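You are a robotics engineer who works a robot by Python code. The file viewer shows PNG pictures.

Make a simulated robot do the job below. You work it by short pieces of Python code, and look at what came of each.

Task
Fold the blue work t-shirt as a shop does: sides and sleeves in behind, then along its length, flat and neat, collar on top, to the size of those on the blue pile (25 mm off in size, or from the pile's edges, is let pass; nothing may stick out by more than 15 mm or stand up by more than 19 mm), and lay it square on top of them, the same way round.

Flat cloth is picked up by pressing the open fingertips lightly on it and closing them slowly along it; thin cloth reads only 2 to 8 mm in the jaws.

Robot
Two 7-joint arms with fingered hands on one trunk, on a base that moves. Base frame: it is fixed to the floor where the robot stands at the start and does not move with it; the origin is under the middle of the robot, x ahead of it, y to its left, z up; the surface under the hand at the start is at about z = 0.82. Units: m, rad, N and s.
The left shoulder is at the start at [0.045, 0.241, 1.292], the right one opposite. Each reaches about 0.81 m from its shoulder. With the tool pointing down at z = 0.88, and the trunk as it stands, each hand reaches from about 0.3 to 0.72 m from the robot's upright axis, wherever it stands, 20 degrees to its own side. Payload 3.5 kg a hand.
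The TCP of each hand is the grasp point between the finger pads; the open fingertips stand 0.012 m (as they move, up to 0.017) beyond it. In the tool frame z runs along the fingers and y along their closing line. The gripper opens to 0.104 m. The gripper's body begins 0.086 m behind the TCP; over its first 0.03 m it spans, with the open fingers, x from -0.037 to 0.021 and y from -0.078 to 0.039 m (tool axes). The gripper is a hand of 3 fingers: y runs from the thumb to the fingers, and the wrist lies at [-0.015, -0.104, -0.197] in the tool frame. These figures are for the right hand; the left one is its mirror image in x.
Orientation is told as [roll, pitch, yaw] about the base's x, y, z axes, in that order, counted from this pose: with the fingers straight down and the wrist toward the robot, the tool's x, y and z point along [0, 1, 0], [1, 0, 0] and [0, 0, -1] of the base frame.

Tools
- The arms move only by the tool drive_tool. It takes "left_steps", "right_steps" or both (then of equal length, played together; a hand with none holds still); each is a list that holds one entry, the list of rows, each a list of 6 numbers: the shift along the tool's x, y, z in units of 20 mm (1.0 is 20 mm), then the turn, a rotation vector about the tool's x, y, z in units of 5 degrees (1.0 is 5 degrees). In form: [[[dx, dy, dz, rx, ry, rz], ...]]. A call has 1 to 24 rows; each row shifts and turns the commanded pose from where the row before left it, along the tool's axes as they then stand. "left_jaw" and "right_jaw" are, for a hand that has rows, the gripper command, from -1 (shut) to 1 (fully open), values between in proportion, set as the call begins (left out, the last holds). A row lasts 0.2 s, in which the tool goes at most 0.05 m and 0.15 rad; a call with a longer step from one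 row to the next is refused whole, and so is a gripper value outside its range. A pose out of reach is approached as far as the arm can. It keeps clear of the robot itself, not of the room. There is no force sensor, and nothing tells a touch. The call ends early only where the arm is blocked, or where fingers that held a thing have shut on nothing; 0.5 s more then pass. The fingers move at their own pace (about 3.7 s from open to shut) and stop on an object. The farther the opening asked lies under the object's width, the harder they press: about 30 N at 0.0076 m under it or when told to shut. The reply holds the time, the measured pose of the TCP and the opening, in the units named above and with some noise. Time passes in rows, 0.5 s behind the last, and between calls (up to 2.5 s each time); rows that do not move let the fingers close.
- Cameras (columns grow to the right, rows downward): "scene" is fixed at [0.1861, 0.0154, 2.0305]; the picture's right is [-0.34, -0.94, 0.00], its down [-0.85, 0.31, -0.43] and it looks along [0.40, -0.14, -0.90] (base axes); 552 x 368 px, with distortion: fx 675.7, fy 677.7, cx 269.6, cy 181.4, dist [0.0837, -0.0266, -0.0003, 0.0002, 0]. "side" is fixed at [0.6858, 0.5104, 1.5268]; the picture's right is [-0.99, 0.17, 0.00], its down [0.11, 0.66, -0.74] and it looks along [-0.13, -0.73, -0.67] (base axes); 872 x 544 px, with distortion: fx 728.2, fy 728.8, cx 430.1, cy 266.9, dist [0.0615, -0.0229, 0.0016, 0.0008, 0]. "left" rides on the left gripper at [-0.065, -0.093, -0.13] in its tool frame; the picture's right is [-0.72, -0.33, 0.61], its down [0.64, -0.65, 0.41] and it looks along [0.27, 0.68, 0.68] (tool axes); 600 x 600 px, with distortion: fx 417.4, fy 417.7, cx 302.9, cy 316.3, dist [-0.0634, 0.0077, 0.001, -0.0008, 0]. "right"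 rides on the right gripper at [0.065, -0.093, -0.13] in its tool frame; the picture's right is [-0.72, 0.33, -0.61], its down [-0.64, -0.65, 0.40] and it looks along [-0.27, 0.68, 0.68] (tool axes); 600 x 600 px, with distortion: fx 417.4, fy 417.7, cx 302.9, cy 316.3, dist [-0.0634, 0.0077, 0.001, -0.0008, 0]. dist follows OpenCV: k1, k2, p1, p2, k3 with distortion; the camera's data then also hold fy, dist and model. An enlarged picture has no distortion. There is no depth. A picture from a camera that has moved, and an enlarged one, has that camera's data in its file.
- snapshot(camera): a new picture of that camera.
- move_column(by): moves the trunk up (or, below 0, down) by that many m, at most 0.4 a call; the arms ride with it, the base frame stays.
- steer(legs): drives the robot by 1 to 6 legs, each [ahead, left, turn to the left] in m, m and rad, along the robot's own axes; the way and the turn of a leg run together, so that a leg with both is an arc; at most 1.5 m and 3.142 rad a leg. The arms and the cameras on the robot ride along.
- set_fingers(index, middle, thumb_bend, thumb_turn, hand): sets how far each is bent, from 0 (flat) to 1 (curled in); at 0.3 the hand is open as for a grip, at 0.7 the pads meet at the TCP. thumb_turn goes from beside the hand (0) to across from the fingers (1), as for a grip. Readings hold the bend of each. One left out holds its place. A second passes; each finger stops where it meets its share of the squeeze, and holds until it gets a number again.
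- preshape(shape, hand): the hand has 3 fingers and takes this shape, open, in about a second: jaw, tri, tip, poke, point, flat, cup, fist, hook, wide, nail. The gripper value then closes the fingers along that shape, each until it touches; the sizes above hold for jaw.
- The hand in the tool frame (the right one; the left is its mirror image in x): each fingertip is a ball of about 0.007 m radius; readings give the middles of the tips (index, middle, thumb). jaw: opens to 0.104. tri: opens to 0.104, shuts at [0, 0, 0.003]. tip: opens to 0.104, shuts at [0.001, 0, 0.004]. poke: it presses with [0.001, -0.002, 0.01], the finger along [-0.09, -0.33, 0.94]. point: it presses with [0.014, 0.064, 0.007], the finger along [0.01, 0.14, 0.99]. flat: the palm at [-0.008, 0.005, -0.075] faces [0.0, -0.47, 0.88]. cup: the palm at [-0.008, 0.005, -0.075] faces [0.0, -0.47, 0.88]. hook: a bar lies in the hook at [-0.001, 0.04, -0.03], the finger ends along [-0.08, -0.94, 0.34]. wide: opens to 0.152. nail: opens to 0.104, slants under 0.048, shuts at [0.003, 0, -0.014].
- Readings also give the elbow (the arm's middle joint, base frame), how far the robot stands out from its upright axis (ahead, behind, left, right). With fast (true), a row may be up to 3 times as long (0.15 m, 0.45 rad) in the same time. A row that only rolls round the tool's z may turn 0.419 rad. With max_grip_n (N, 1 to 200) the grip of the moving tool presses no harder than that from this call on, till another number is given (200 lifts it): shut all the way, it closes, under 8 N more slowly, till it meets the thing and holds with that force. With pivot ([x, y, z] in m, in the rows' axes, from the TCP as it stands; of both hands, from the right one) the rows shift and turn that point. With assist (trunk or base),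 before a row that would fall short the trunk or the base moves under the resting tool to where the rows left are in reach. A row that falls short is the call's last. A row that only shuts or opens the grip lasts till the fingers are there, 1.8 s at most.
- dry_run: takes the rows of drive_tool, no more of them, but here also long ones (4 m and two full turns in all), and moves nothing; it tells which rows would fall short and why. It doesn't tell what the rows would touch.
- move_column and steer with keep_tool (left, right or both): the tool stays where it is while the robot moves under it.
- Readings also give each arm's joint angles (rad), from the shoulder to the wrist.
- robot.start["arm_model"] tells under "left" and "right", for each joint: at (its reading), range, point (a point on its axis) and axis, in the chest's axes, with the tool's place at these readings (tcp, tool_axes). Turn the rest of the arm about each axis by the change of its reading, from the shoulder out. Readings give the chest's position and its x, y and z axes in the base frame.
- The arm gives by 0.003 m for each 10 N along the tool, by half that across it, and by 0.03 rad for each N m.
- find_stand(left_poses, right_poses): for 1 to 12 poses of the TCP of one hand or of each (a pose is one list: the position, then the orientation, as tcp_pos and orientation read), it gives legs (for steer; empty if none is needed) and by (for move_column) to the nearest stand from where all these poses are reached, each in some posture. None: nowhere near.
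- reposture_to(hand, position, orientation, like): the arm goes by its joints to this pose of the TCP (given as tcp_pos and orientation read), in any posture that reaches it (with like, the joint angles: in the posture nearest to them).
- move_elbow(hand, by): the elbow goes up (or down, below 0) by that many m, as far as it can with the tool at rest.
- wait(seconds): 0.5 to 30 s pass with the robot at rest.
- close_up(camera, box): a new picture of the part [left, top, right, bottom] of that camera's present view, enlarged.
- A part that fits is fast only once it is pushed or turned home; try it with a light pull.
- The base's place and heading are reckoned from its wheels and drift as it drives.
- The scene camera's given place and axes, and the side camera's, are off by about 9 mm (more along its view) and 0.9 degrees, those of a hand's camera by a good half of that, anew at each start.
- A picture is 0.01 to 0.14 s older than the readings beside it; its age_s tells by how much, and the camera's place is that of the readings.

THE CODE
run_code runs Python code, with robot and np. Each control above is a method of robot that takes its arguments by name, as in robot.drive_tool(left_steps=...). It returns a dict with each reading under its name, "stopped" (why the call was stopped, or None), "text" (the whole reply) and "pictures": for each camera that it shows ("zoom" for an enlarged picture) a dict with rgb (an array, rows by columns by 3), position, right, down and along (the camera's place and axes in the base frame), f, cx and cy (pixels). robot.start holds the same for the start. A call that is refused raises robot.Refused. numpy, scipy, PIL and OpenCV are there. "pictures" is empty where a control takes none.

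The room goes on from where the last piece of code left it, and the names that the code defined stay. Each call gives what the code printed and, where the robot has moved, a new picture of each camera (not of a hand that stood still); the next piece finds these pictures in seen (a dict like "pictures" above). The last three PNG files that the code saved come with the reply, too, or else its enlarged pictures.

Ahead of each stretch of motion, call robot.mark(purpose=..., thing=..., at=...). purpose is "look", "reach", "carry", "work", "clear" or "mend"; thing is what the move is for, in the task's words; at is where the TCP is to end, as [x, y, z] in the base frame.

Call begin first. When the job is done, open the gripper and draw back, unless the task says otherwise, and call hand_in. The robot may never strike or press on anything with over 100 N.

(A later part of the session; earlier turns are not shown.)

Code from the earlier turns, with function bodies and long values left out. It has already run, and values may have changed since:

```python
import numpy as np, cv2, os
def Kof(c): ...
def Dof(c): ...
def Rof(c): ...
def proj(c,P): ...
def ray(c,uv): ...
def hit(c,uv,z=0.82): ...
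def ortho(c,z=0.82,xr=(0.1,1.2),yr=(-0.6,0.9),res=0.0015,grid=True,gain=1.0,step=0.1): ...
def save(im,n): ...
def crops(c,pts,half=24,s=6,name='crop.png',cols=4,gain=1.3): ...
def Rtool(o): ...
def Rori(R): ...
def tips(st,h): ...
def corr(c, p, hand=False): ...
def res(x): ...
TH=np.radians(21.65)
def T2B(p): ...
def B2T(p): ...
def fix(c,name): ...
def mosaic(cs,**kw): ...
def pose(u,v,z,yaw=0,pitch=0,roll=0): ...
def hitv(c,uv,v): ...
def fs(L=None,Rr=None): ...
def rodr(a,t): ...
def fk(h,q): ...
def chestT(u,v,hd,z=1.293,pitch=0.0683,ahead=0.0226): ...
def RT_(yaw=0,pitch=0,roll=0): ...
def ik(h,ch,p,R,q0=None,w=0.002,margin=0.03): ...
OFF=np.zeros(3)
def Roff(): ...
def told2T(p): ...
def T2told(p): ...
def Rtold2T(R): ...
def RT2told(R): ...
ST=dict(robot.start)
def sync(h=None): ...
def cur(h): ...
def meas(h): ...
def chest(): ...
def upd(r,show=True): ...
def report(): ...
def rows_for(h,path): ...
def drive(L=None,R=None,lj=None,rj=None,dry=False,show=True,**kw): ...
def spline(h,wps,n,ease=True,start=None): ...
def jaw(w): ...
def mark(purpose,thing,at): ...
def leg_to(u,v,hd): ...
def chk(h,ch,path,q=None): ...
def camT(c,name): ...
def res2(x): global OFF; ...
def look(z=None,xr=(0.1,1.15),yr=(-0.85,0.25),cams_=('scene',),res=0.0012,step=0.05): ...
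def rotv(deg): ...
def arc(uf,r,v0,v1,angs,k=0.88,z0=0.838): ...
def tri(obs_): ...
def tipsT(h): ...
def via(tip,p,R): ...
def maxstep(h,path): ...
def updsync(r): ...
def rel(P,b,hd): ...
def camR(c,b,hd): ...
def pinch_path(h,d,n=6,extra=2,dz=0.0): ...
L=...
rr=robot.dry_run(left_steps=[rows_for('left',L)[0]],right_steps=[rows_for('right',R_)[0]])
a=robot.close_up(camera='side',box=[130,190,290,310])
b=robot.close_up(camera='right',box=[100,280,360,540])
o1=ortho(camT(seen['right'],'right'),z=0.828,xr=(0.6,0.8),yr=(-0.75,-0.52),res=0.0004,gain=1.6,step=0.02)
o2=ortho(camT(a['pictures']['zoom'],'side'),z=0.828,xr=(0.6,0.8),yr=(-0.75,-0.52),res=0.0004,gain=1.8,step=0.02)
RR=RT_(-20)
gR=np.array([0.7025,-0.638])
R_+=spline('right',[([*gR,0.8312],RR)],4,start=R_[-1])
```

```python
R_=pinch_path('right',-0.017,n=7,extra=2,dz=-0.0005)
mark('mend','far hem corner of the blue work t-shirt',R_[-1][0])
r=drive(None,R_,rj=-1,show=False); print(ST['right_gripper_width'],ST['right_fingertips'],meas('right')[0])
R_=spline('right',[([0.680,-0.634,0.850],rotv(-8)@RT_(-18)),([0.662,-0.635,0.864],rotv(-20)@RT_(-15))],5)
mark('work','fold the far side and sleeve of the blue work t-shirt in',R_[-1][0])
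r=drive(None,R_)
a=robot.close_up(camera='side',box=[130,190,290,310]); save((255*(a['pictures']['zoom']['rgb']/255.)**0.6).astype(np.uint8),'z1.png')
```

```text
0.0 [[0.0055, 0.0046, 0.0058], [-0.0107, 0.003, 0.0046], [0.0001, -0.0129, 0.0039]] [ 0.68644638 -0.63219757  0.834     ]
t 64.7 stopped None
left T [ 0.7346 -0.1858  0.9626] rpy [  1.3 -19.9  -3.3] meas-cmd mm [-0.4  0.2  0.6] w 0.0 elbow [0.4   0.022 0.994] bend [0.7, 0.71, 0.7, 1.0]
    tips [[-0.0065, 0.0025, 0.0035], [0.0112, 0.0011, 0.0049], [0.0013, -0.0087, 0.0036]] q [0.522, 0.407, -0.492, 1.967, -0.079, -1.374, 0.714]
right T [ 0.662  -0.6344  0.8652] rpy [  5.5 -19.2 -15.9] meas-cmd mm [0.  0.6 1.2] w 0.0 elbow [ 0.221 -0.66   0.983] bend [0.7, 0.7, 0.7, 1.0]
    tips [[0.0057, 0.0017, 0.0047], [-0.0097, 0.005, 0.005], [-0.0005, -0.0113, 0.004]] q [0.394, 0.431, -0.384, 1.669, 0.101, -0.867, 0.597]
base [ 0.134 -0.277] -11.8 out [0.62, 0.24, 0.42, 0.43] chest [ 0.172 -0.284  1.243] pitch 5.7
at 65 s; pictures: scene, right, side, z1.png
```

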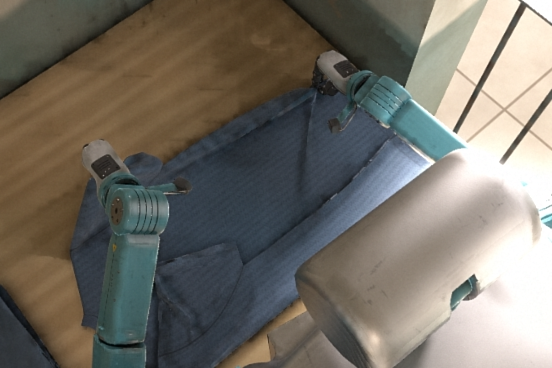

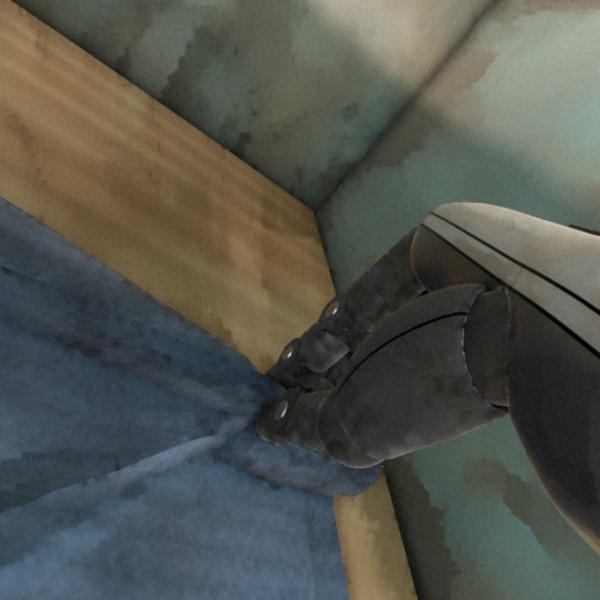

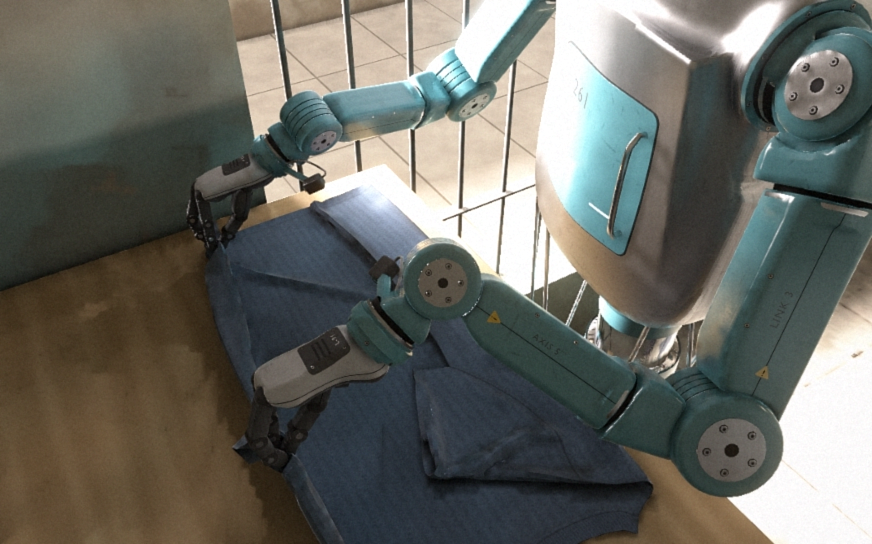

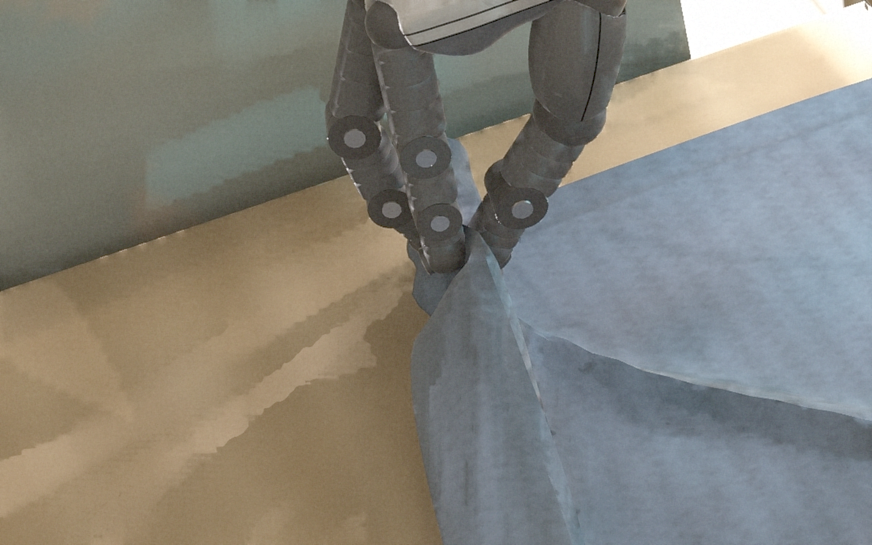

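```python
b=told2T([*ST['robot x, y, heading'][:2],0]); hd=np.degrees(ST['robot x, y, heading'][2]-TH+OFF[2])
lg=leg_to(b[0]-0.125,b[1],hd); lg[2]=0.0; print(lg)
mark('work','fold the far side and sleeve of the blue work t-shirt in',[0.61,-0.186,0.962])
r=robot.steer(legs=[lg],keep_tool='right'); updsync(r)
look(cams_=('scene',),xr=(0.2,0.95),yr=(-0.8,0.15),res=0.001)
```

```text
[-0.12234760213034547, -0.02561375124722417, 0.0]
t 68.9 stopped None
left T [ 0.6083 -0.186   0.9624] rpy [  1.3 -19.9  -3.3] meas-cmd mm [0. 0. 0.] w 0.0 elbow [0.273 0.022 0.994] bend [0.7, 0.71, 0.7, 1.0]
    tips [[-0.0065, 0.0025, 0.0035], [0.0112, 0.0011, 0.0049], [0.0013, -0.0087, 0.0036]] q [0.522, 0.407, -0.492, 1.967, -0.079, -1.372, 0.714]
right T [ 0.6603 -0.6349  0.8648] rpy [  5.5 -19.1 -16.1] meas-cmd mm [0. 0. 0.] w 0.0 elbow [ 0.216 -0.618  1.035] bend [0.7, 0.7, 0.7, 1.0]
    tips [[0.0057, 0.0017, 0.0047], [-0.0097, 0.005, 0.005], [-0.0005, -0.0113, 0.004]] q [0.824, 0.211, -0.459, 0.972, 0.143, -0.641, 0.48]
base [ 0.01  -0.277] -12.2 out [0.74, 0.24, 0.42, 0.36] chest [ 0.046 -0.284  1.243] pitch 5.7
at 69 s; pictures: scene, left, side, o_scene.png
```

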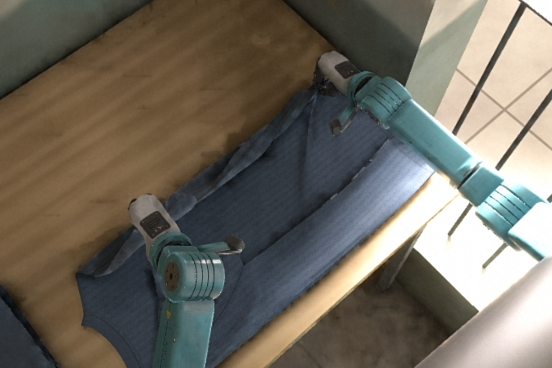

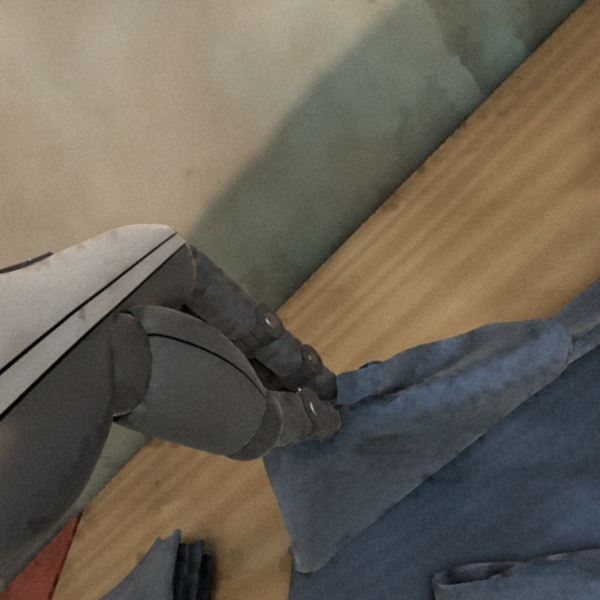

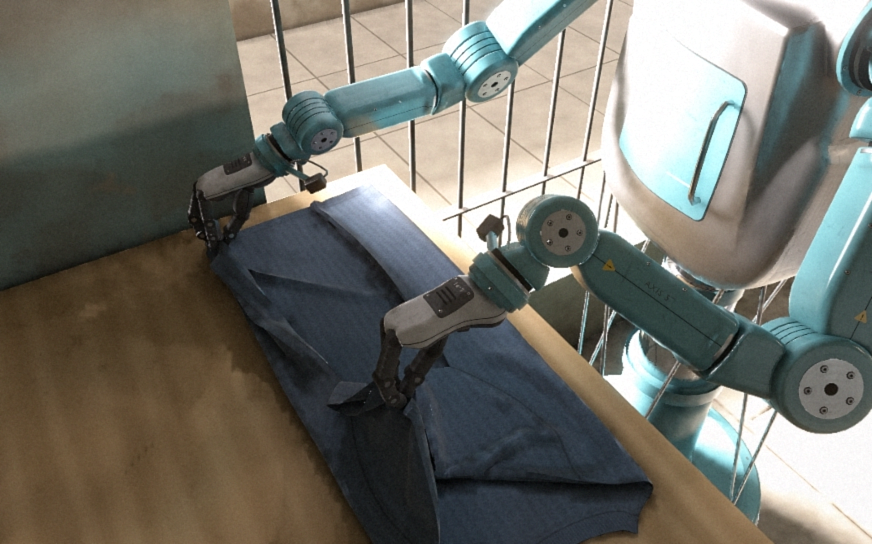

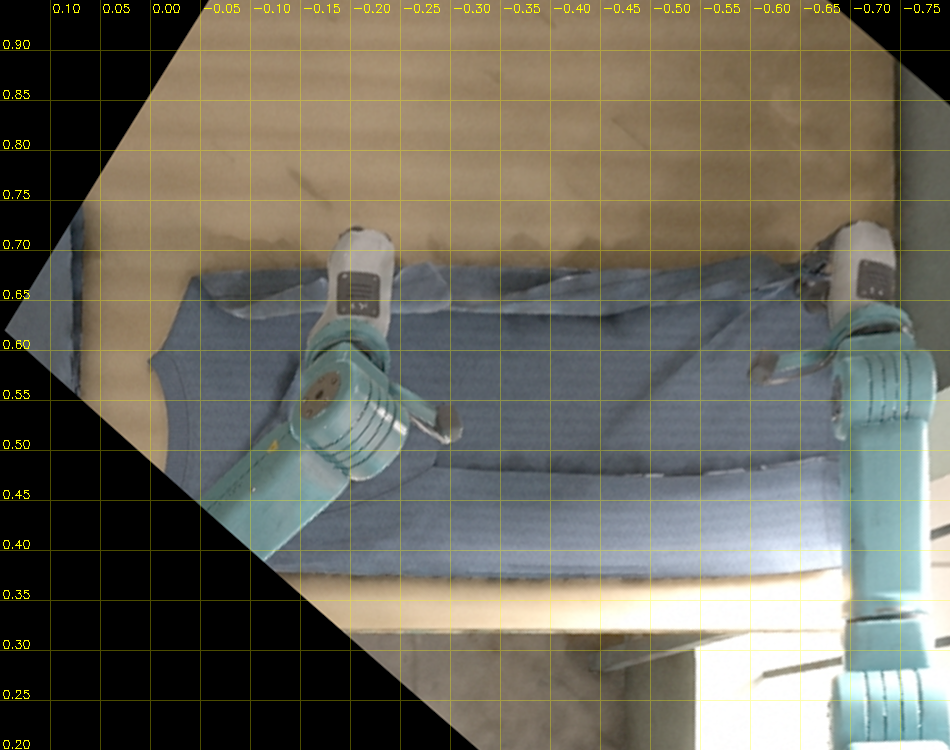

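```python
L=spline('left',[([0.555,-0.186,0.935],rotv(-28)@RT_(-12)),([0.508,-0.186,0.885],rotv(-33)@RT_(-20))],9)
R_=spline('right',[([0.640,-0.637,0.865],rotv(-30)@RT_(-10)),([0.620,-0.640,0.858],rotv(-40)@RT_(-5))],9)
rr=robot.dry_run(left_steps=[rows_for('left',L)[0]],right_steps=[rows_for('right',R_)[0]]); print(rr['text'][:200],maxstep('left',L))
if rr['text'].startswith('every'):
    mark('work','fold the far side and sleeve of the blue work t-shirt in',L[-1][0])
    r=drive(L,R_); look(cams_=('scene','side'),xr=(0.25,0.8),yr=(-0.8,0.1),res=0.001)
```

```text
every row is in reach
left fingertips at the last pose, as now bent (base frame): [[0.545, 0.009, 0.881], [0.543, 0.027, 0.883], [0.535, 0.017, 0.877]]
right fingertips at the last pose, as now bent ( (np.float64(0.0188), np.float64(0.065))
t 71.5 stopped None
left T [ 0.5076 -0.1859  0.8853] rpy [ 12.4 -30.7 -23.6] meas-cmd mm [-0.4  0.1  0.3] w 0.0 elbow [0.162 0.093 0.98 ] bend [0.7, 0.71, 0.7, 1.0]
    tips [[-0.0065, 0.0025, 0.0035], [0.0112, 0.0011, 0.0049], [0.0013, -0.0087, 0.0036]] q [0.066, 0.583, -0.614, 2.143, -0.499, -0.935, 0.84]
right T [ 0.6196 -0.64    0.8589] rpy [  4.3 -40.   -6.8] meas-cmd mm [-0.4  0.   0.9] w 0.0 elbow [ 0.136 -0.635  0.988] bend [0.7, 0.7, 0.7, 1.0]
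    tips [[0.0057, 0.0017, 0.0047], [-0.0097, 0.005, 0.005], [-0.0005, -0.0113, 0.004]] q [0.52, 0.319, -0.389, 1.189, 0.042, -0.164, 0.461]
base [ 0.01  -0.277] -12.2 out [0.7, 0.24, 0.47, 0.39] chest [ 0.046 -0.284  1.244] pitch 5.7
at 72 s; pictures: scene, right, left, side, o_scene.png, o_side.png
```

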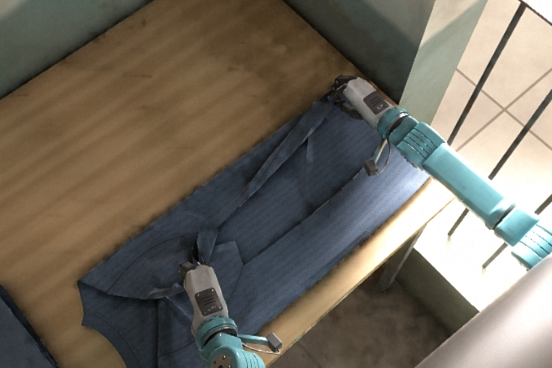

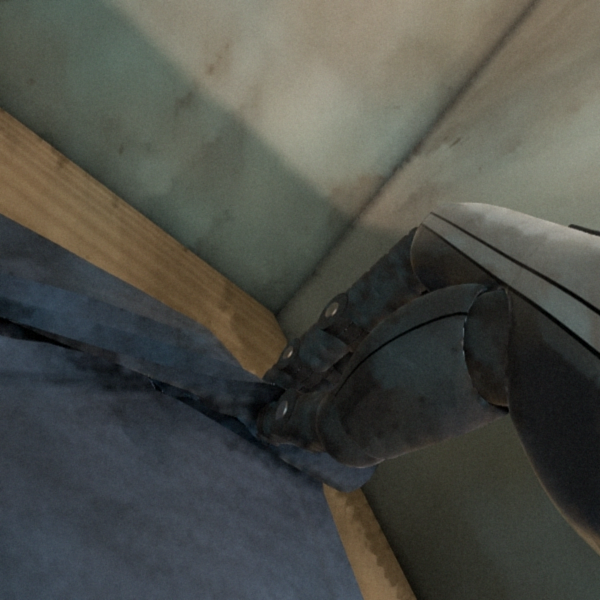

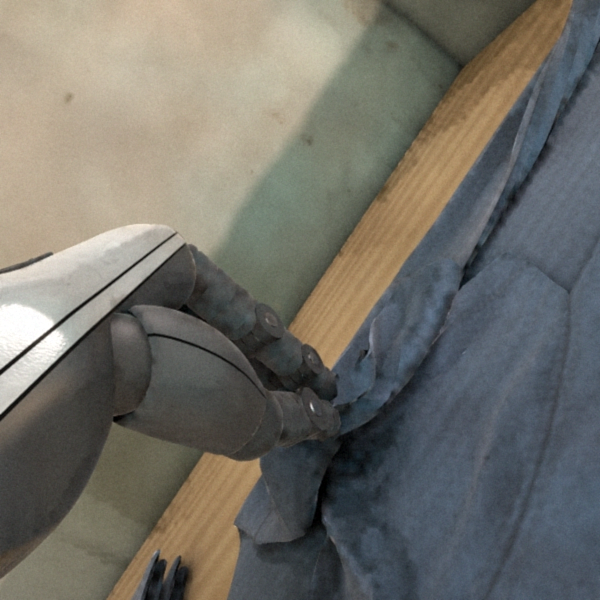

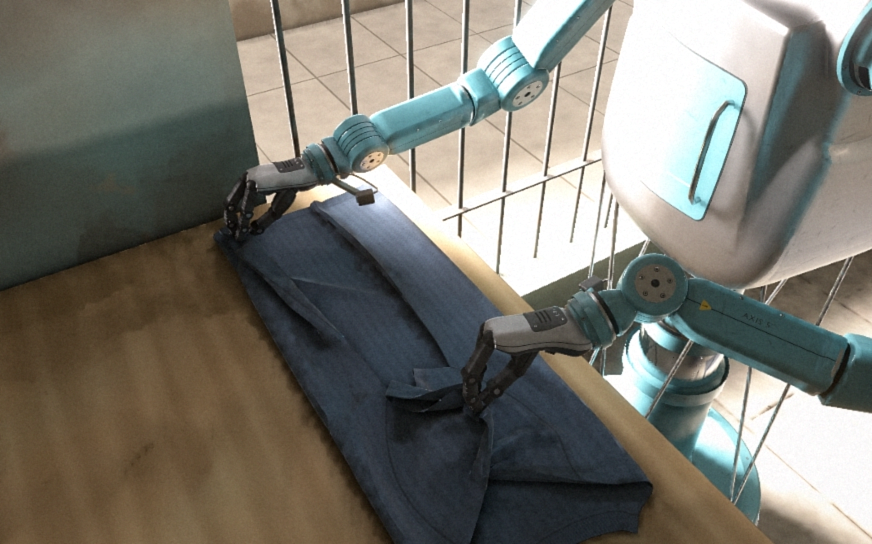

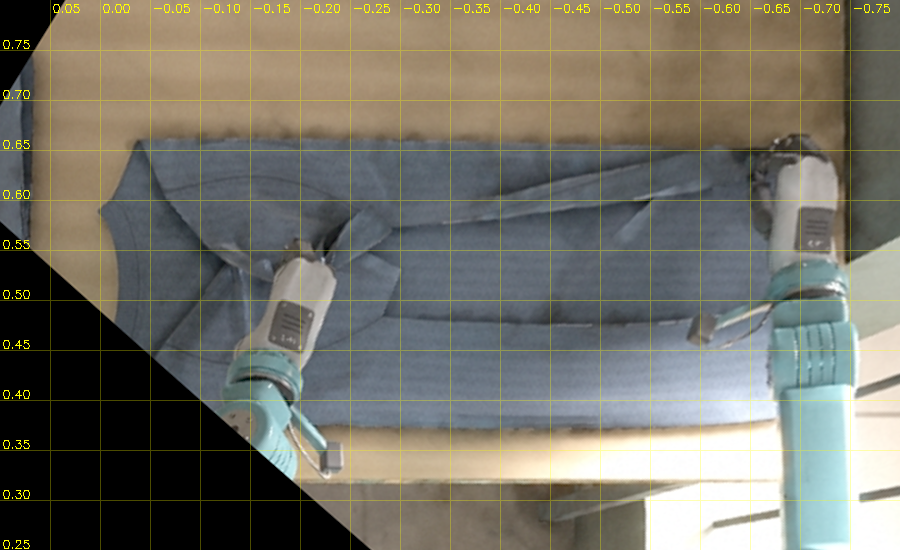

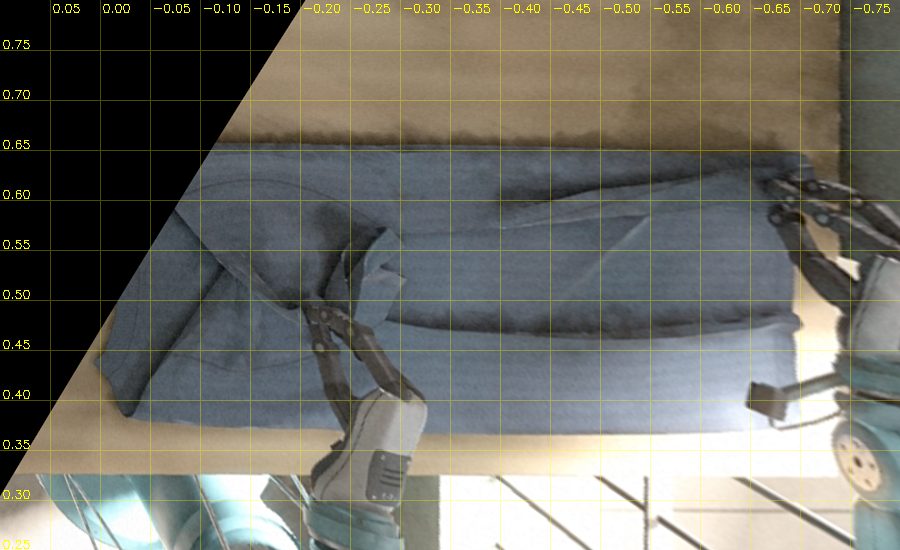

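```python
L=spline('left',[([0.490,-0.186,0.856],rotv(-30)@RT_(-20))],4)
R_=spline('right',[([0.618,-0.640,0.854],rotv(-36)@RT_(-5))],4)
mark('work','fold the far side and sleeve of the blue work t-shirt in',L[-1][0])
r=drive(L,R_,show=False)
fl=[0.002,0.025,0.004]; fr=[-0.002,0.025,0.004]
L=[cur('left')]+spline('left',[via(fl,[0.488,-0.186,0.852],RT_(-10,0))],8)
R_=[cur('right')]+spline('right',[via(fr,[0.620,-0.642,0.850],RT_(0,-3))],8)
rr=robot.dry_run(left_steps=[rows_for('left',L)[0]],right_steps=[rows_for('right',R_)[0]]); print(rr['text'][:200],maxstep('left',L),maxstep('right',R_))
if rr['text'].startswith('every'):
    mark('clear','far side of the blue work t-shirt',L[-1][0])
    r=drive(L,R_,lj=jaw(0.036),rj=jaw(0.036))
    a=robot.close_up(camera='side',box=[190,190,380,350]); save((255*(a['pictures']['zoom']['rgb']/255.)**0.6).astype(np.uint8),'z1.png')
    b=robot.close_up(camera='side',box=[350,340,590,520]); save((255*(b['pictures']['zoom']['rgb']/255.)**0.6).astype(np.uint8),'z2.png')
    look(cams_=('scene',),xr=(0.25,0.8),yr=(-0.8,0.1),res=0.001)
```

```text
every row is in reach
left fingertips at the last pose, as now bent (base frame): [[0.501, -0.006, 0.852], [0.497, 0.012, 0.851], [0.489, 0.0, 0.852]]
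right fingertips at the last pose, as now bent (b (np.float64(0.0046), np.float64(0.093)) (np.float64(0.0039), np.float64(0.098))
t 76.9 stopped None
left T [ 0.4622 -0.1836  0.8563] rpy [  0.1   0.2 -10. ] meas-cmd mm [-0.8  0.   0.3] w 0.0352 elbow [0.2   0.062 0.974] bend [0.56, 0.56, 0.56, 1.0]
    tips [[-0.0056, 0.0248, 0.0027], [0.0118, 0.0246, 0.0052], [0.0, -0.026, 0.0031]] q [0.223, 0.496, -0.541, 2.159, 0.084, -1.478, 0.73]
right T [ 0.5946 -0.6396  0.8528] rpy [ 0.3 -3.1  0.2] meas-cmd mm [-0.2  0.4  0.1] w 0.0374 elbow [ 0.201 -0.682  1.063] bend [0.57, 0.56, 0.55, 1.0]
    tips [[0.006, 0.0254, 0.0037], [-0.0114, 0.025, 0.0039], [0.0003, -0.0259, 0.0025]] q [0.909, 0.459, -0.775, 1.117, 0.682, -0.883, 0.208]
base [ 0.01  -0.277] -12.2 out [0.71, 0.24, 0.44, 0.43] chest [ 0.046 -0.284  1.243] pitch 5.7
at 77 s; pictures: scene, right, left, side, z1.png, z2.png, o_scene.png
```

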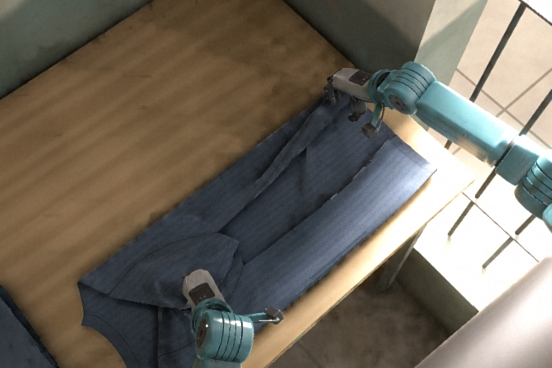

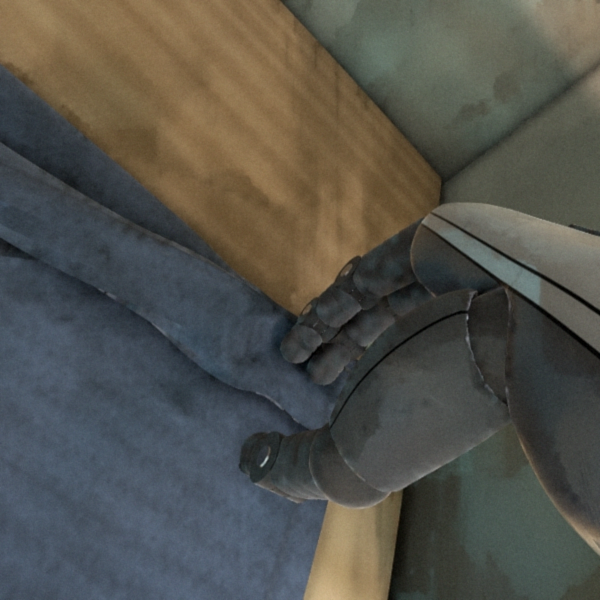

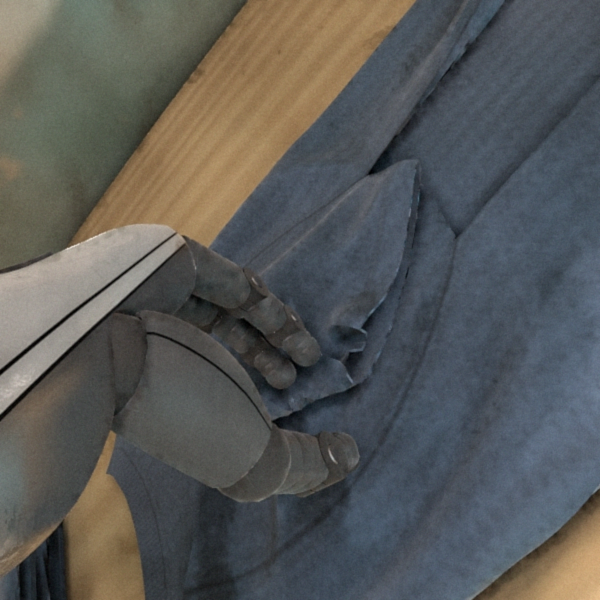

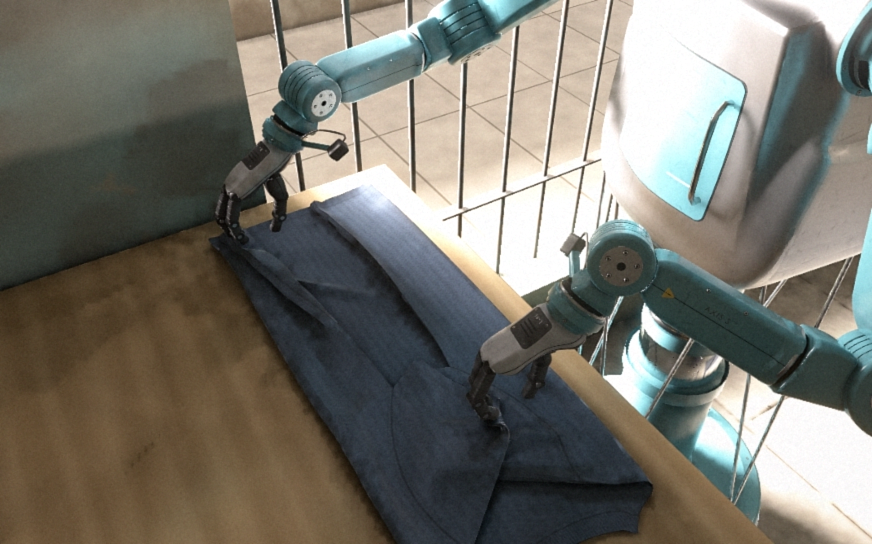

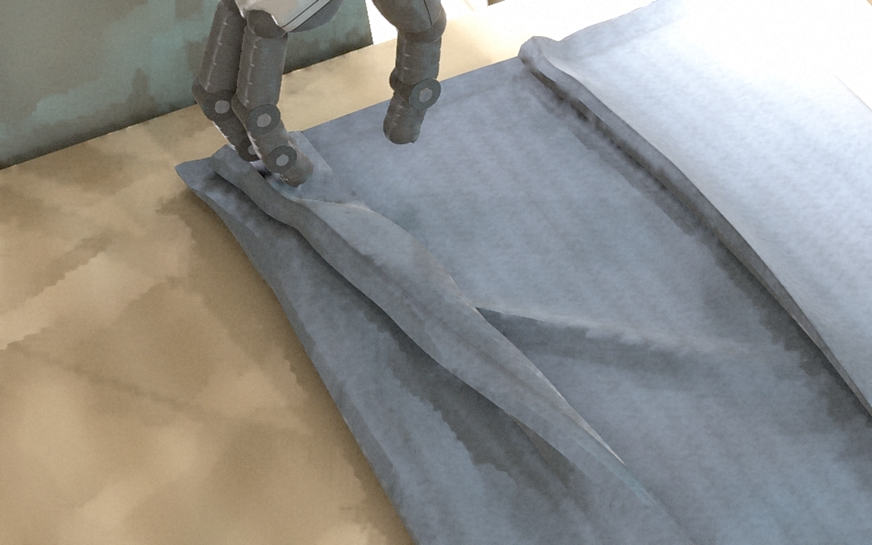

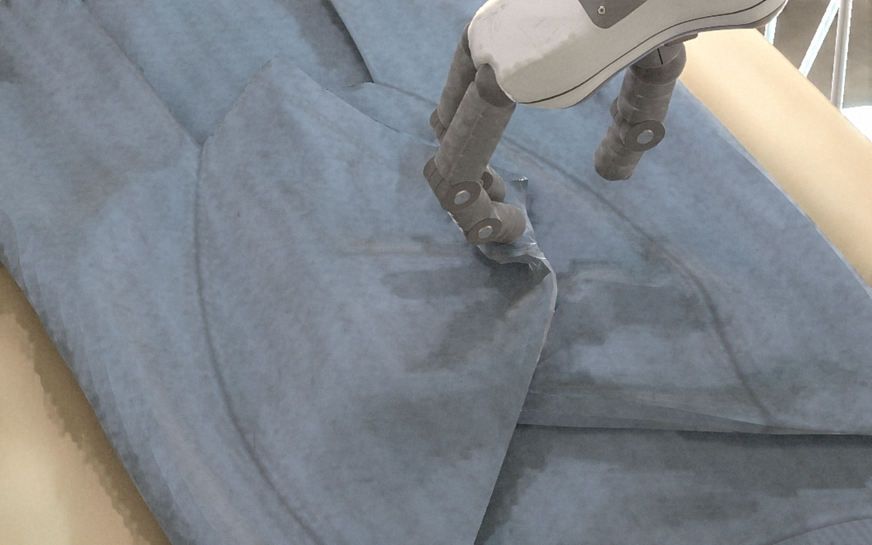

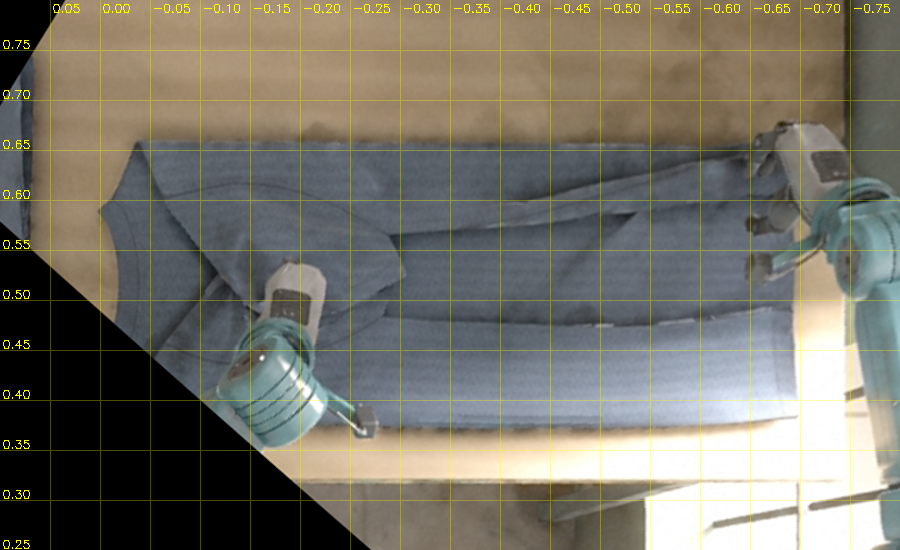

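```python
Rs=RT_(8,8)
R1=spline('right',[via(fr,[0.632,-0.625,0.866],RT_(3,0)),via(fr,[0.644,-0.575,0.858],Rs),via(fr,[0.643,-0.565,0.8385],Rs)],8)
R2=spline('right',[via(fr,[0.600,-0.590,0.838],Rs),via(fr,[0.578,-0.635,0.838],Rs),via(fr,[0.555,-0.690,0.8385],RT_(0,8)),via(fr,[0.535,-0.690,0.875],RT_(-10,0))],16,start=R1[-1])
Ls=RT_(-8,8)
L1=spline('left',[via(fl,[0.484,-0.186,0.847],Ls),via(fl,[0.435,-0.184,0.844],Ls),via(fl,[0.425,-0.185,0.885],RT_(-12,0))],16)
L1=[cur('left')]*8+L1
rr=robot.dry_run(left_steps=[rows_for('left',L1)[0]],right_steps=[rows_for('right',R1+R2)[0]]); print(rr['text'][:400],maxstep('left',L1),maxstep('right',R1+R2))
if rr['text'].startswith('every'):
    mark('work','smooth the far side and sleeve of the blue work t-shirt flat',R2[-1][0])
    r=drive(L1,R1+R2)
    a=robot.close_up(camera='side',box=[190,170,420,350]); save((255*(a['pictures']['zoom']['rgb']/255.)**0.6).astype(np.uint8),'z1.png')
    b=robot.close_up(camera='side',box=[350,340,590,520]); save((255*(b['pictures']['zoom']['rgb']/255.)**0.6).astype(np.uint8),'z2.png')
    look(cams_=('scene',),xr=(0.25,0.8),yr=(-0.8,0.1),res=0.001)
```

```text
every row is in reach
left fingertips at the last pose, as now bent (base frame): [[0.464, -0.023, 0.885], [0.462, -0.006, 0.885], [0.413, -0.025, 0.886]]
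right fingertips at the last pose, as now bent (base frame): [[0.75, -0.436, 0.875], [0.753, -0.453, 0.875], [0.701, -0.452, 0.876]] (np.float64(0.0123), np.float64(0.046)) (np.float64(0.0202), np.float64(0.07))
t 82.2 stopped None
left T [ 0.3997 -0.1812  0.8888] rpy [ -0.2   0.3 -11.9] meas-cmd mm [-0.4  0.5 -0.2] w 0.0352 elbow [0.177 0.081 0.976] bend [0.56, 0.56, 0.56, 1.0]
    tips [[-0.0056, 0.0248, 0.0027], [0.0118, 0.0246, 0.0052], [0.0, -0.026, 0.0031]] q [0.129, 0.546, -0.572, 2.423, 0.045, -1.627, 0.775]
right T [ 0.5103 -0.6839  0.8793] rpy [  0.2  -0.1 -10. ] meas-cmd mm [-0.4 -0.2  0.3] w 0.0374 elbow [ 0.131 -0.739  1.064] bend [0.57, 0.56, 0.55, 1.0]
    tips [[0.006, 0.0254, 0.0037], [-0.0114, 0.025, 0.0039], [0.0003, -0.0259, 0.0025]] q [0.74, 0.728, -0.703, 1.564, 0.618, -1.101, 0.524]
base [ 0.01  -0.277] -12.2 out [0.64, 0.24, 0.46, 0.5] chest [ 0.046 -0.284  1.243] pitch 5.7
at 82 s; pictures: scene, right, left, side, z1.png, z2.png, o_scene.png
```

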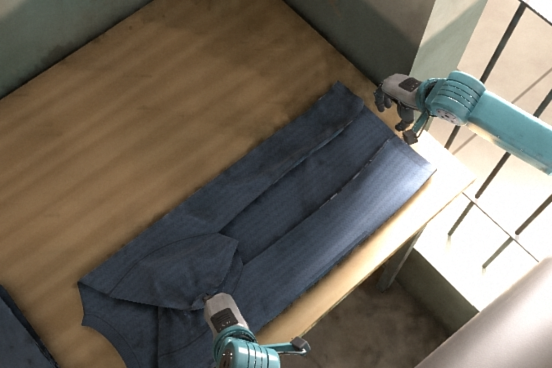

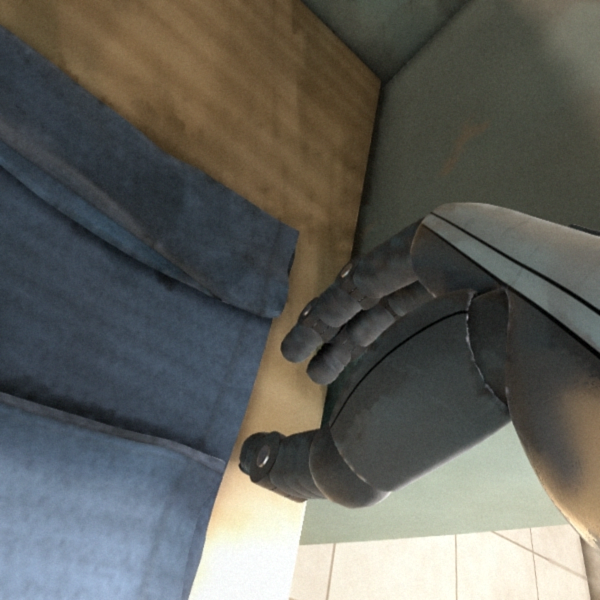

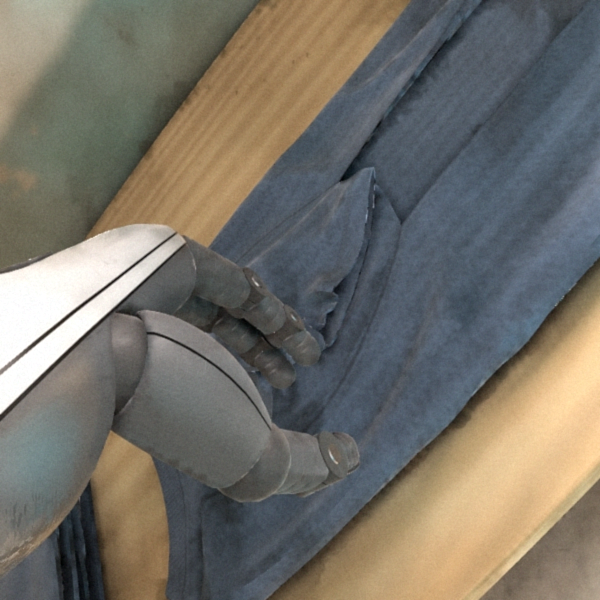

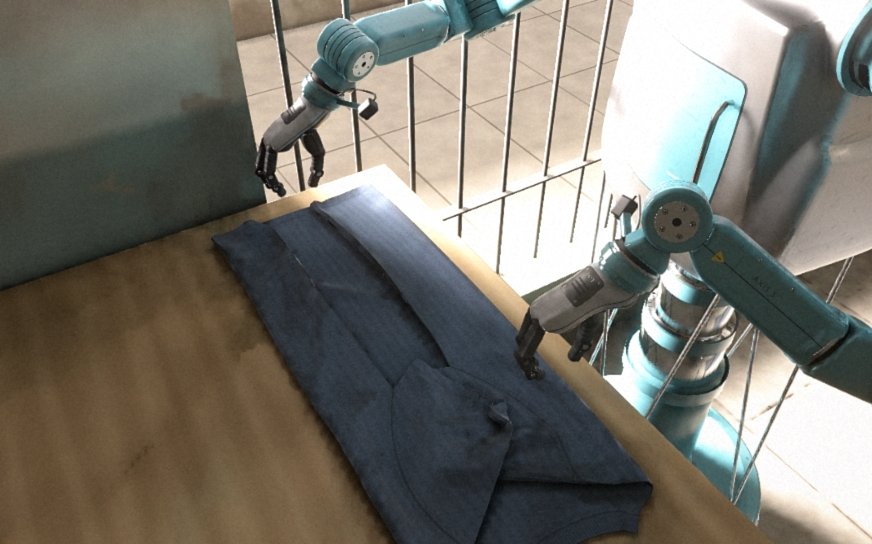

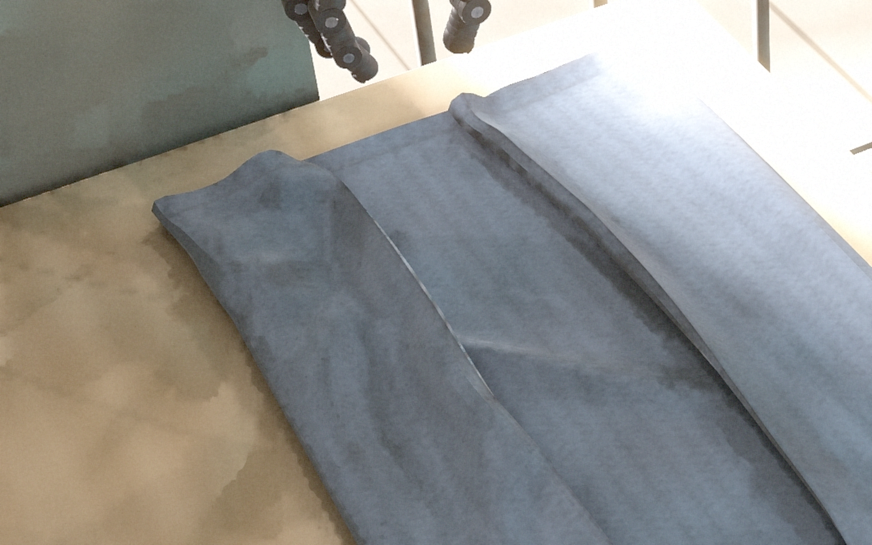

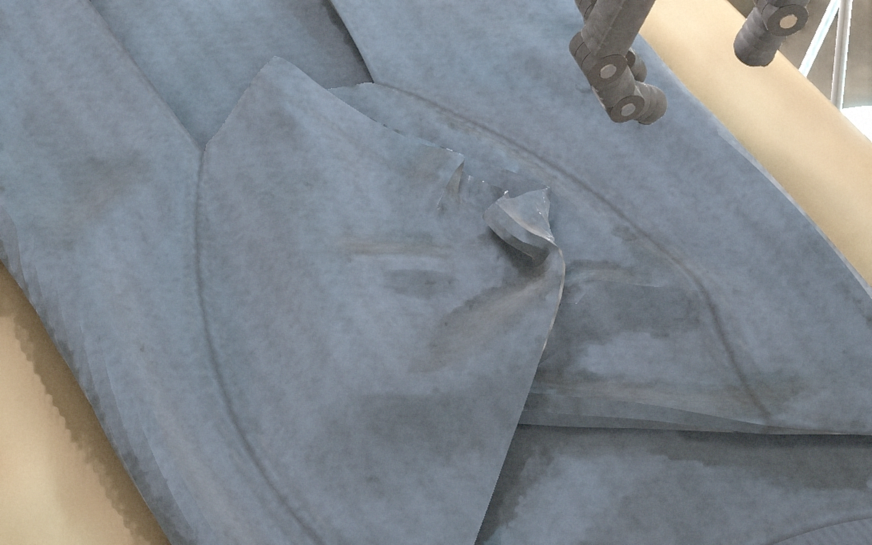

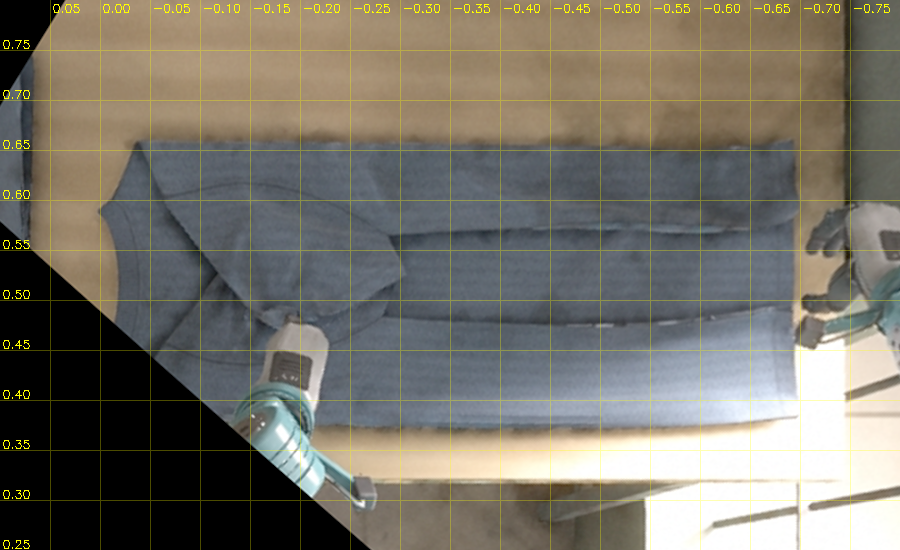

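```python
b=robot.close_up(camera='side',box=[455,380,545,450]); Zs=camT(b['pictures']['zoom'],'side')
c=robot.close_up(camera='scene',box=[160,270,240,330]); Zc=camT(c['pictures']['zoom'],'scene')
d=robot.close_up(camera='left',box=[240,240,420,420]); Zl=camT(d['pictures']['zoom'],'left')
for n,q in (('z1',b),('z2',c),('z3',d)): save((255*(q['pictures']['zoom']['rgb']/255.)**0.6).astype(np.uint8),n+'.png')
cs,cd,cl=camT(seen['scene'],'scene'),camT(seen['side'],'side'),camT(seen['left'],'left')
print('far sleeve inner corner',tri([(cs,(238,239.5)),(cd,(417,359)),(cl,(373,168))]))
print('near pit',tri([(cs,(243,265)),(cd,(448,366)),(cl,(402,224))]))
```

```text
far sleeve inner corner (array([ 0.5201, -0.3001,  0.8465]), [[-0.4, 1.4], [-1.1, -0.1], [0.7, -2.3]])
near pit (array([ 0.4834, -0.2809,  0.8283]), [[-0.2, -0.0], [0.6, 0.5], [0.8, -1.9]])
at 82 s; pictures: z1.png, z2.png, z3.png
```

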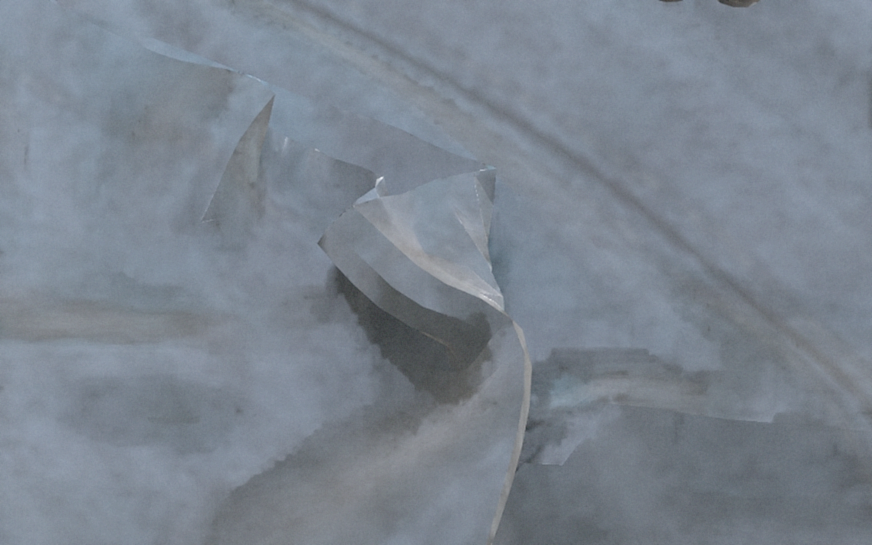

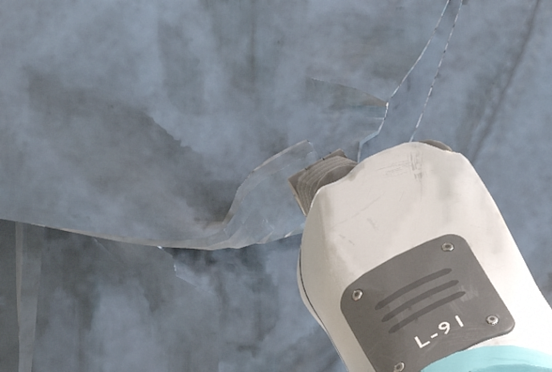

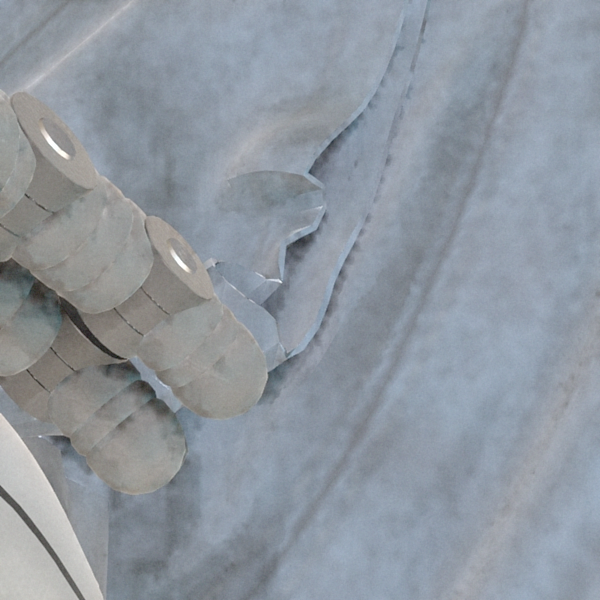

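```python
print('tip',tri([(Zs,(318,243)),(Zc,(308,141)),(Zl,(213,262))]))
print('ridge',tri([(Zs,(495,168)),(Zl,(285,357))]))
print('small pleat',tri([(Zs,(274,95)),(Zc,(387,103)),(Zl,(325,190))]))
print('pleat foot',tri([(Zs,(202,222)),(Zc,(308,80)),(Zl,(222,190))]))
print('edge bend',tri([(Zs,(515,320)),(Zc,(222,240))]))
```

```text
tip (array([ 0.4874, -0.1944,  0.8369]), [[5.5, -2.2], [-5.0, -0.2], [5.6, -3.9]])
ridge (array([ 0.4573, -0.1911,  0.8373]), [[1.8, 1.1], [0.3, -1.8]])
small pleat (array([ 0.4786, -0.2194,  0.8374]), [[3.2, 8.2], [2.7, 3.9], [-2.5, -10.3]])
pleat foot (array([ 0.5005, -0.206 ,  0.8366]), [[6.5, 3.8], [-2.1, 1.6], [2.8, -8.5]])
edge bend (array([ 0.4775, -0.1587,  0.8499]), [[7.5, 3.9], [1.3, -4.2]])
at 82 s; pictures: none, as the robot has not moved
```

```python
Ls=RT_(-5,12)
L1=spline('left',[via(fl,[0.495,-0.183,0.872],RT_(-8,8)),via(fl,[0.513,-0.184,0.856],Ls),via(fl,[0.510,-0.184,0.840],Ls)],8)
L2=spline('left',[via(fl,[0.47,-0.183,0.8385],Ls),via(fl,[0.420,-0.182,0.8375],Ls),via(fl,[0.425,-0.20,0.90],RT_(-20,3))],15,start=L1[-1])
rr=robot.dry_run(left_steps=[rows_for('left',L1+L2)[0]]); print(rr['text'][:400],maxstep('left',L1+L2))
if rr['text'].startswith('every'):
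    mark('mend','turned-back tip of the far sleeve of the blue work t-shirt',L2[-1][0])
    r=drive(L1+L2)
    b=robot.close_up(camera='side',box=[350,340,590,520]); save((255*(b['pictures']['zoom']['rgb']/255.)**0.6).astype(np.uint8),'z2.png')
    look(cams_=('scene',),xr=(0.25,0.8),yr=(-0.8,0.1),res=0.001)
```

```text
every row is in reach
left fingertips at the last pose, as now bent (base frame): [[0.469, -0.036, 0.9], [0.468, -0.019, 0.9], [0.418, -0.032, 0.904]] (np.float64(0.0182), np.float64(0.065))
t 87.2 stopped None
left T [ 0.401  -0.1929  0.9058] rpy [ -0.2   2.9 -19.8] meas-cmd mm [-0.   0.5  0.5] w 0.0352 elbow [0.202 0.075 0.98 ] bend [0.56, 0.56, 0.56, 1.0]
    tips [[-0.0056, 0.0248, 0.0027], [0.0118, 0.0246, 0.0052], [0.0, -0.026, 0.0031]] q [0.225, 0.543, -0.559, 2.421, 0.213, -1.679, 0.668]
right T [ 0.5107 -0.6836  0.8793] rpy [  0.2   0.  -10. ] meas-cmd mm [-0.1  0.1  0.3] w 0.0374 elbow [ 0.131 -0.739  1.064] bend [0.57, 0.56, 0.55, 1.0]
    tips [[0.006, 0.0254, 0.0037], [-0.0114, 0.025, 0.0039], [0.0003, -0.0259, 0.0025]] q [0.742, 0.726, -0.705, 1.564, 0.62, -1.103, 0.522]
base [ 0.01  -0.277] -12.2 out [0.64, 0.24, 0.46, 0.5] chest [ 0.046 -0.284  1.243] pitch 5.7
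at 87 s; pictures: scene, left, side, z2.png, o_scene.png
```

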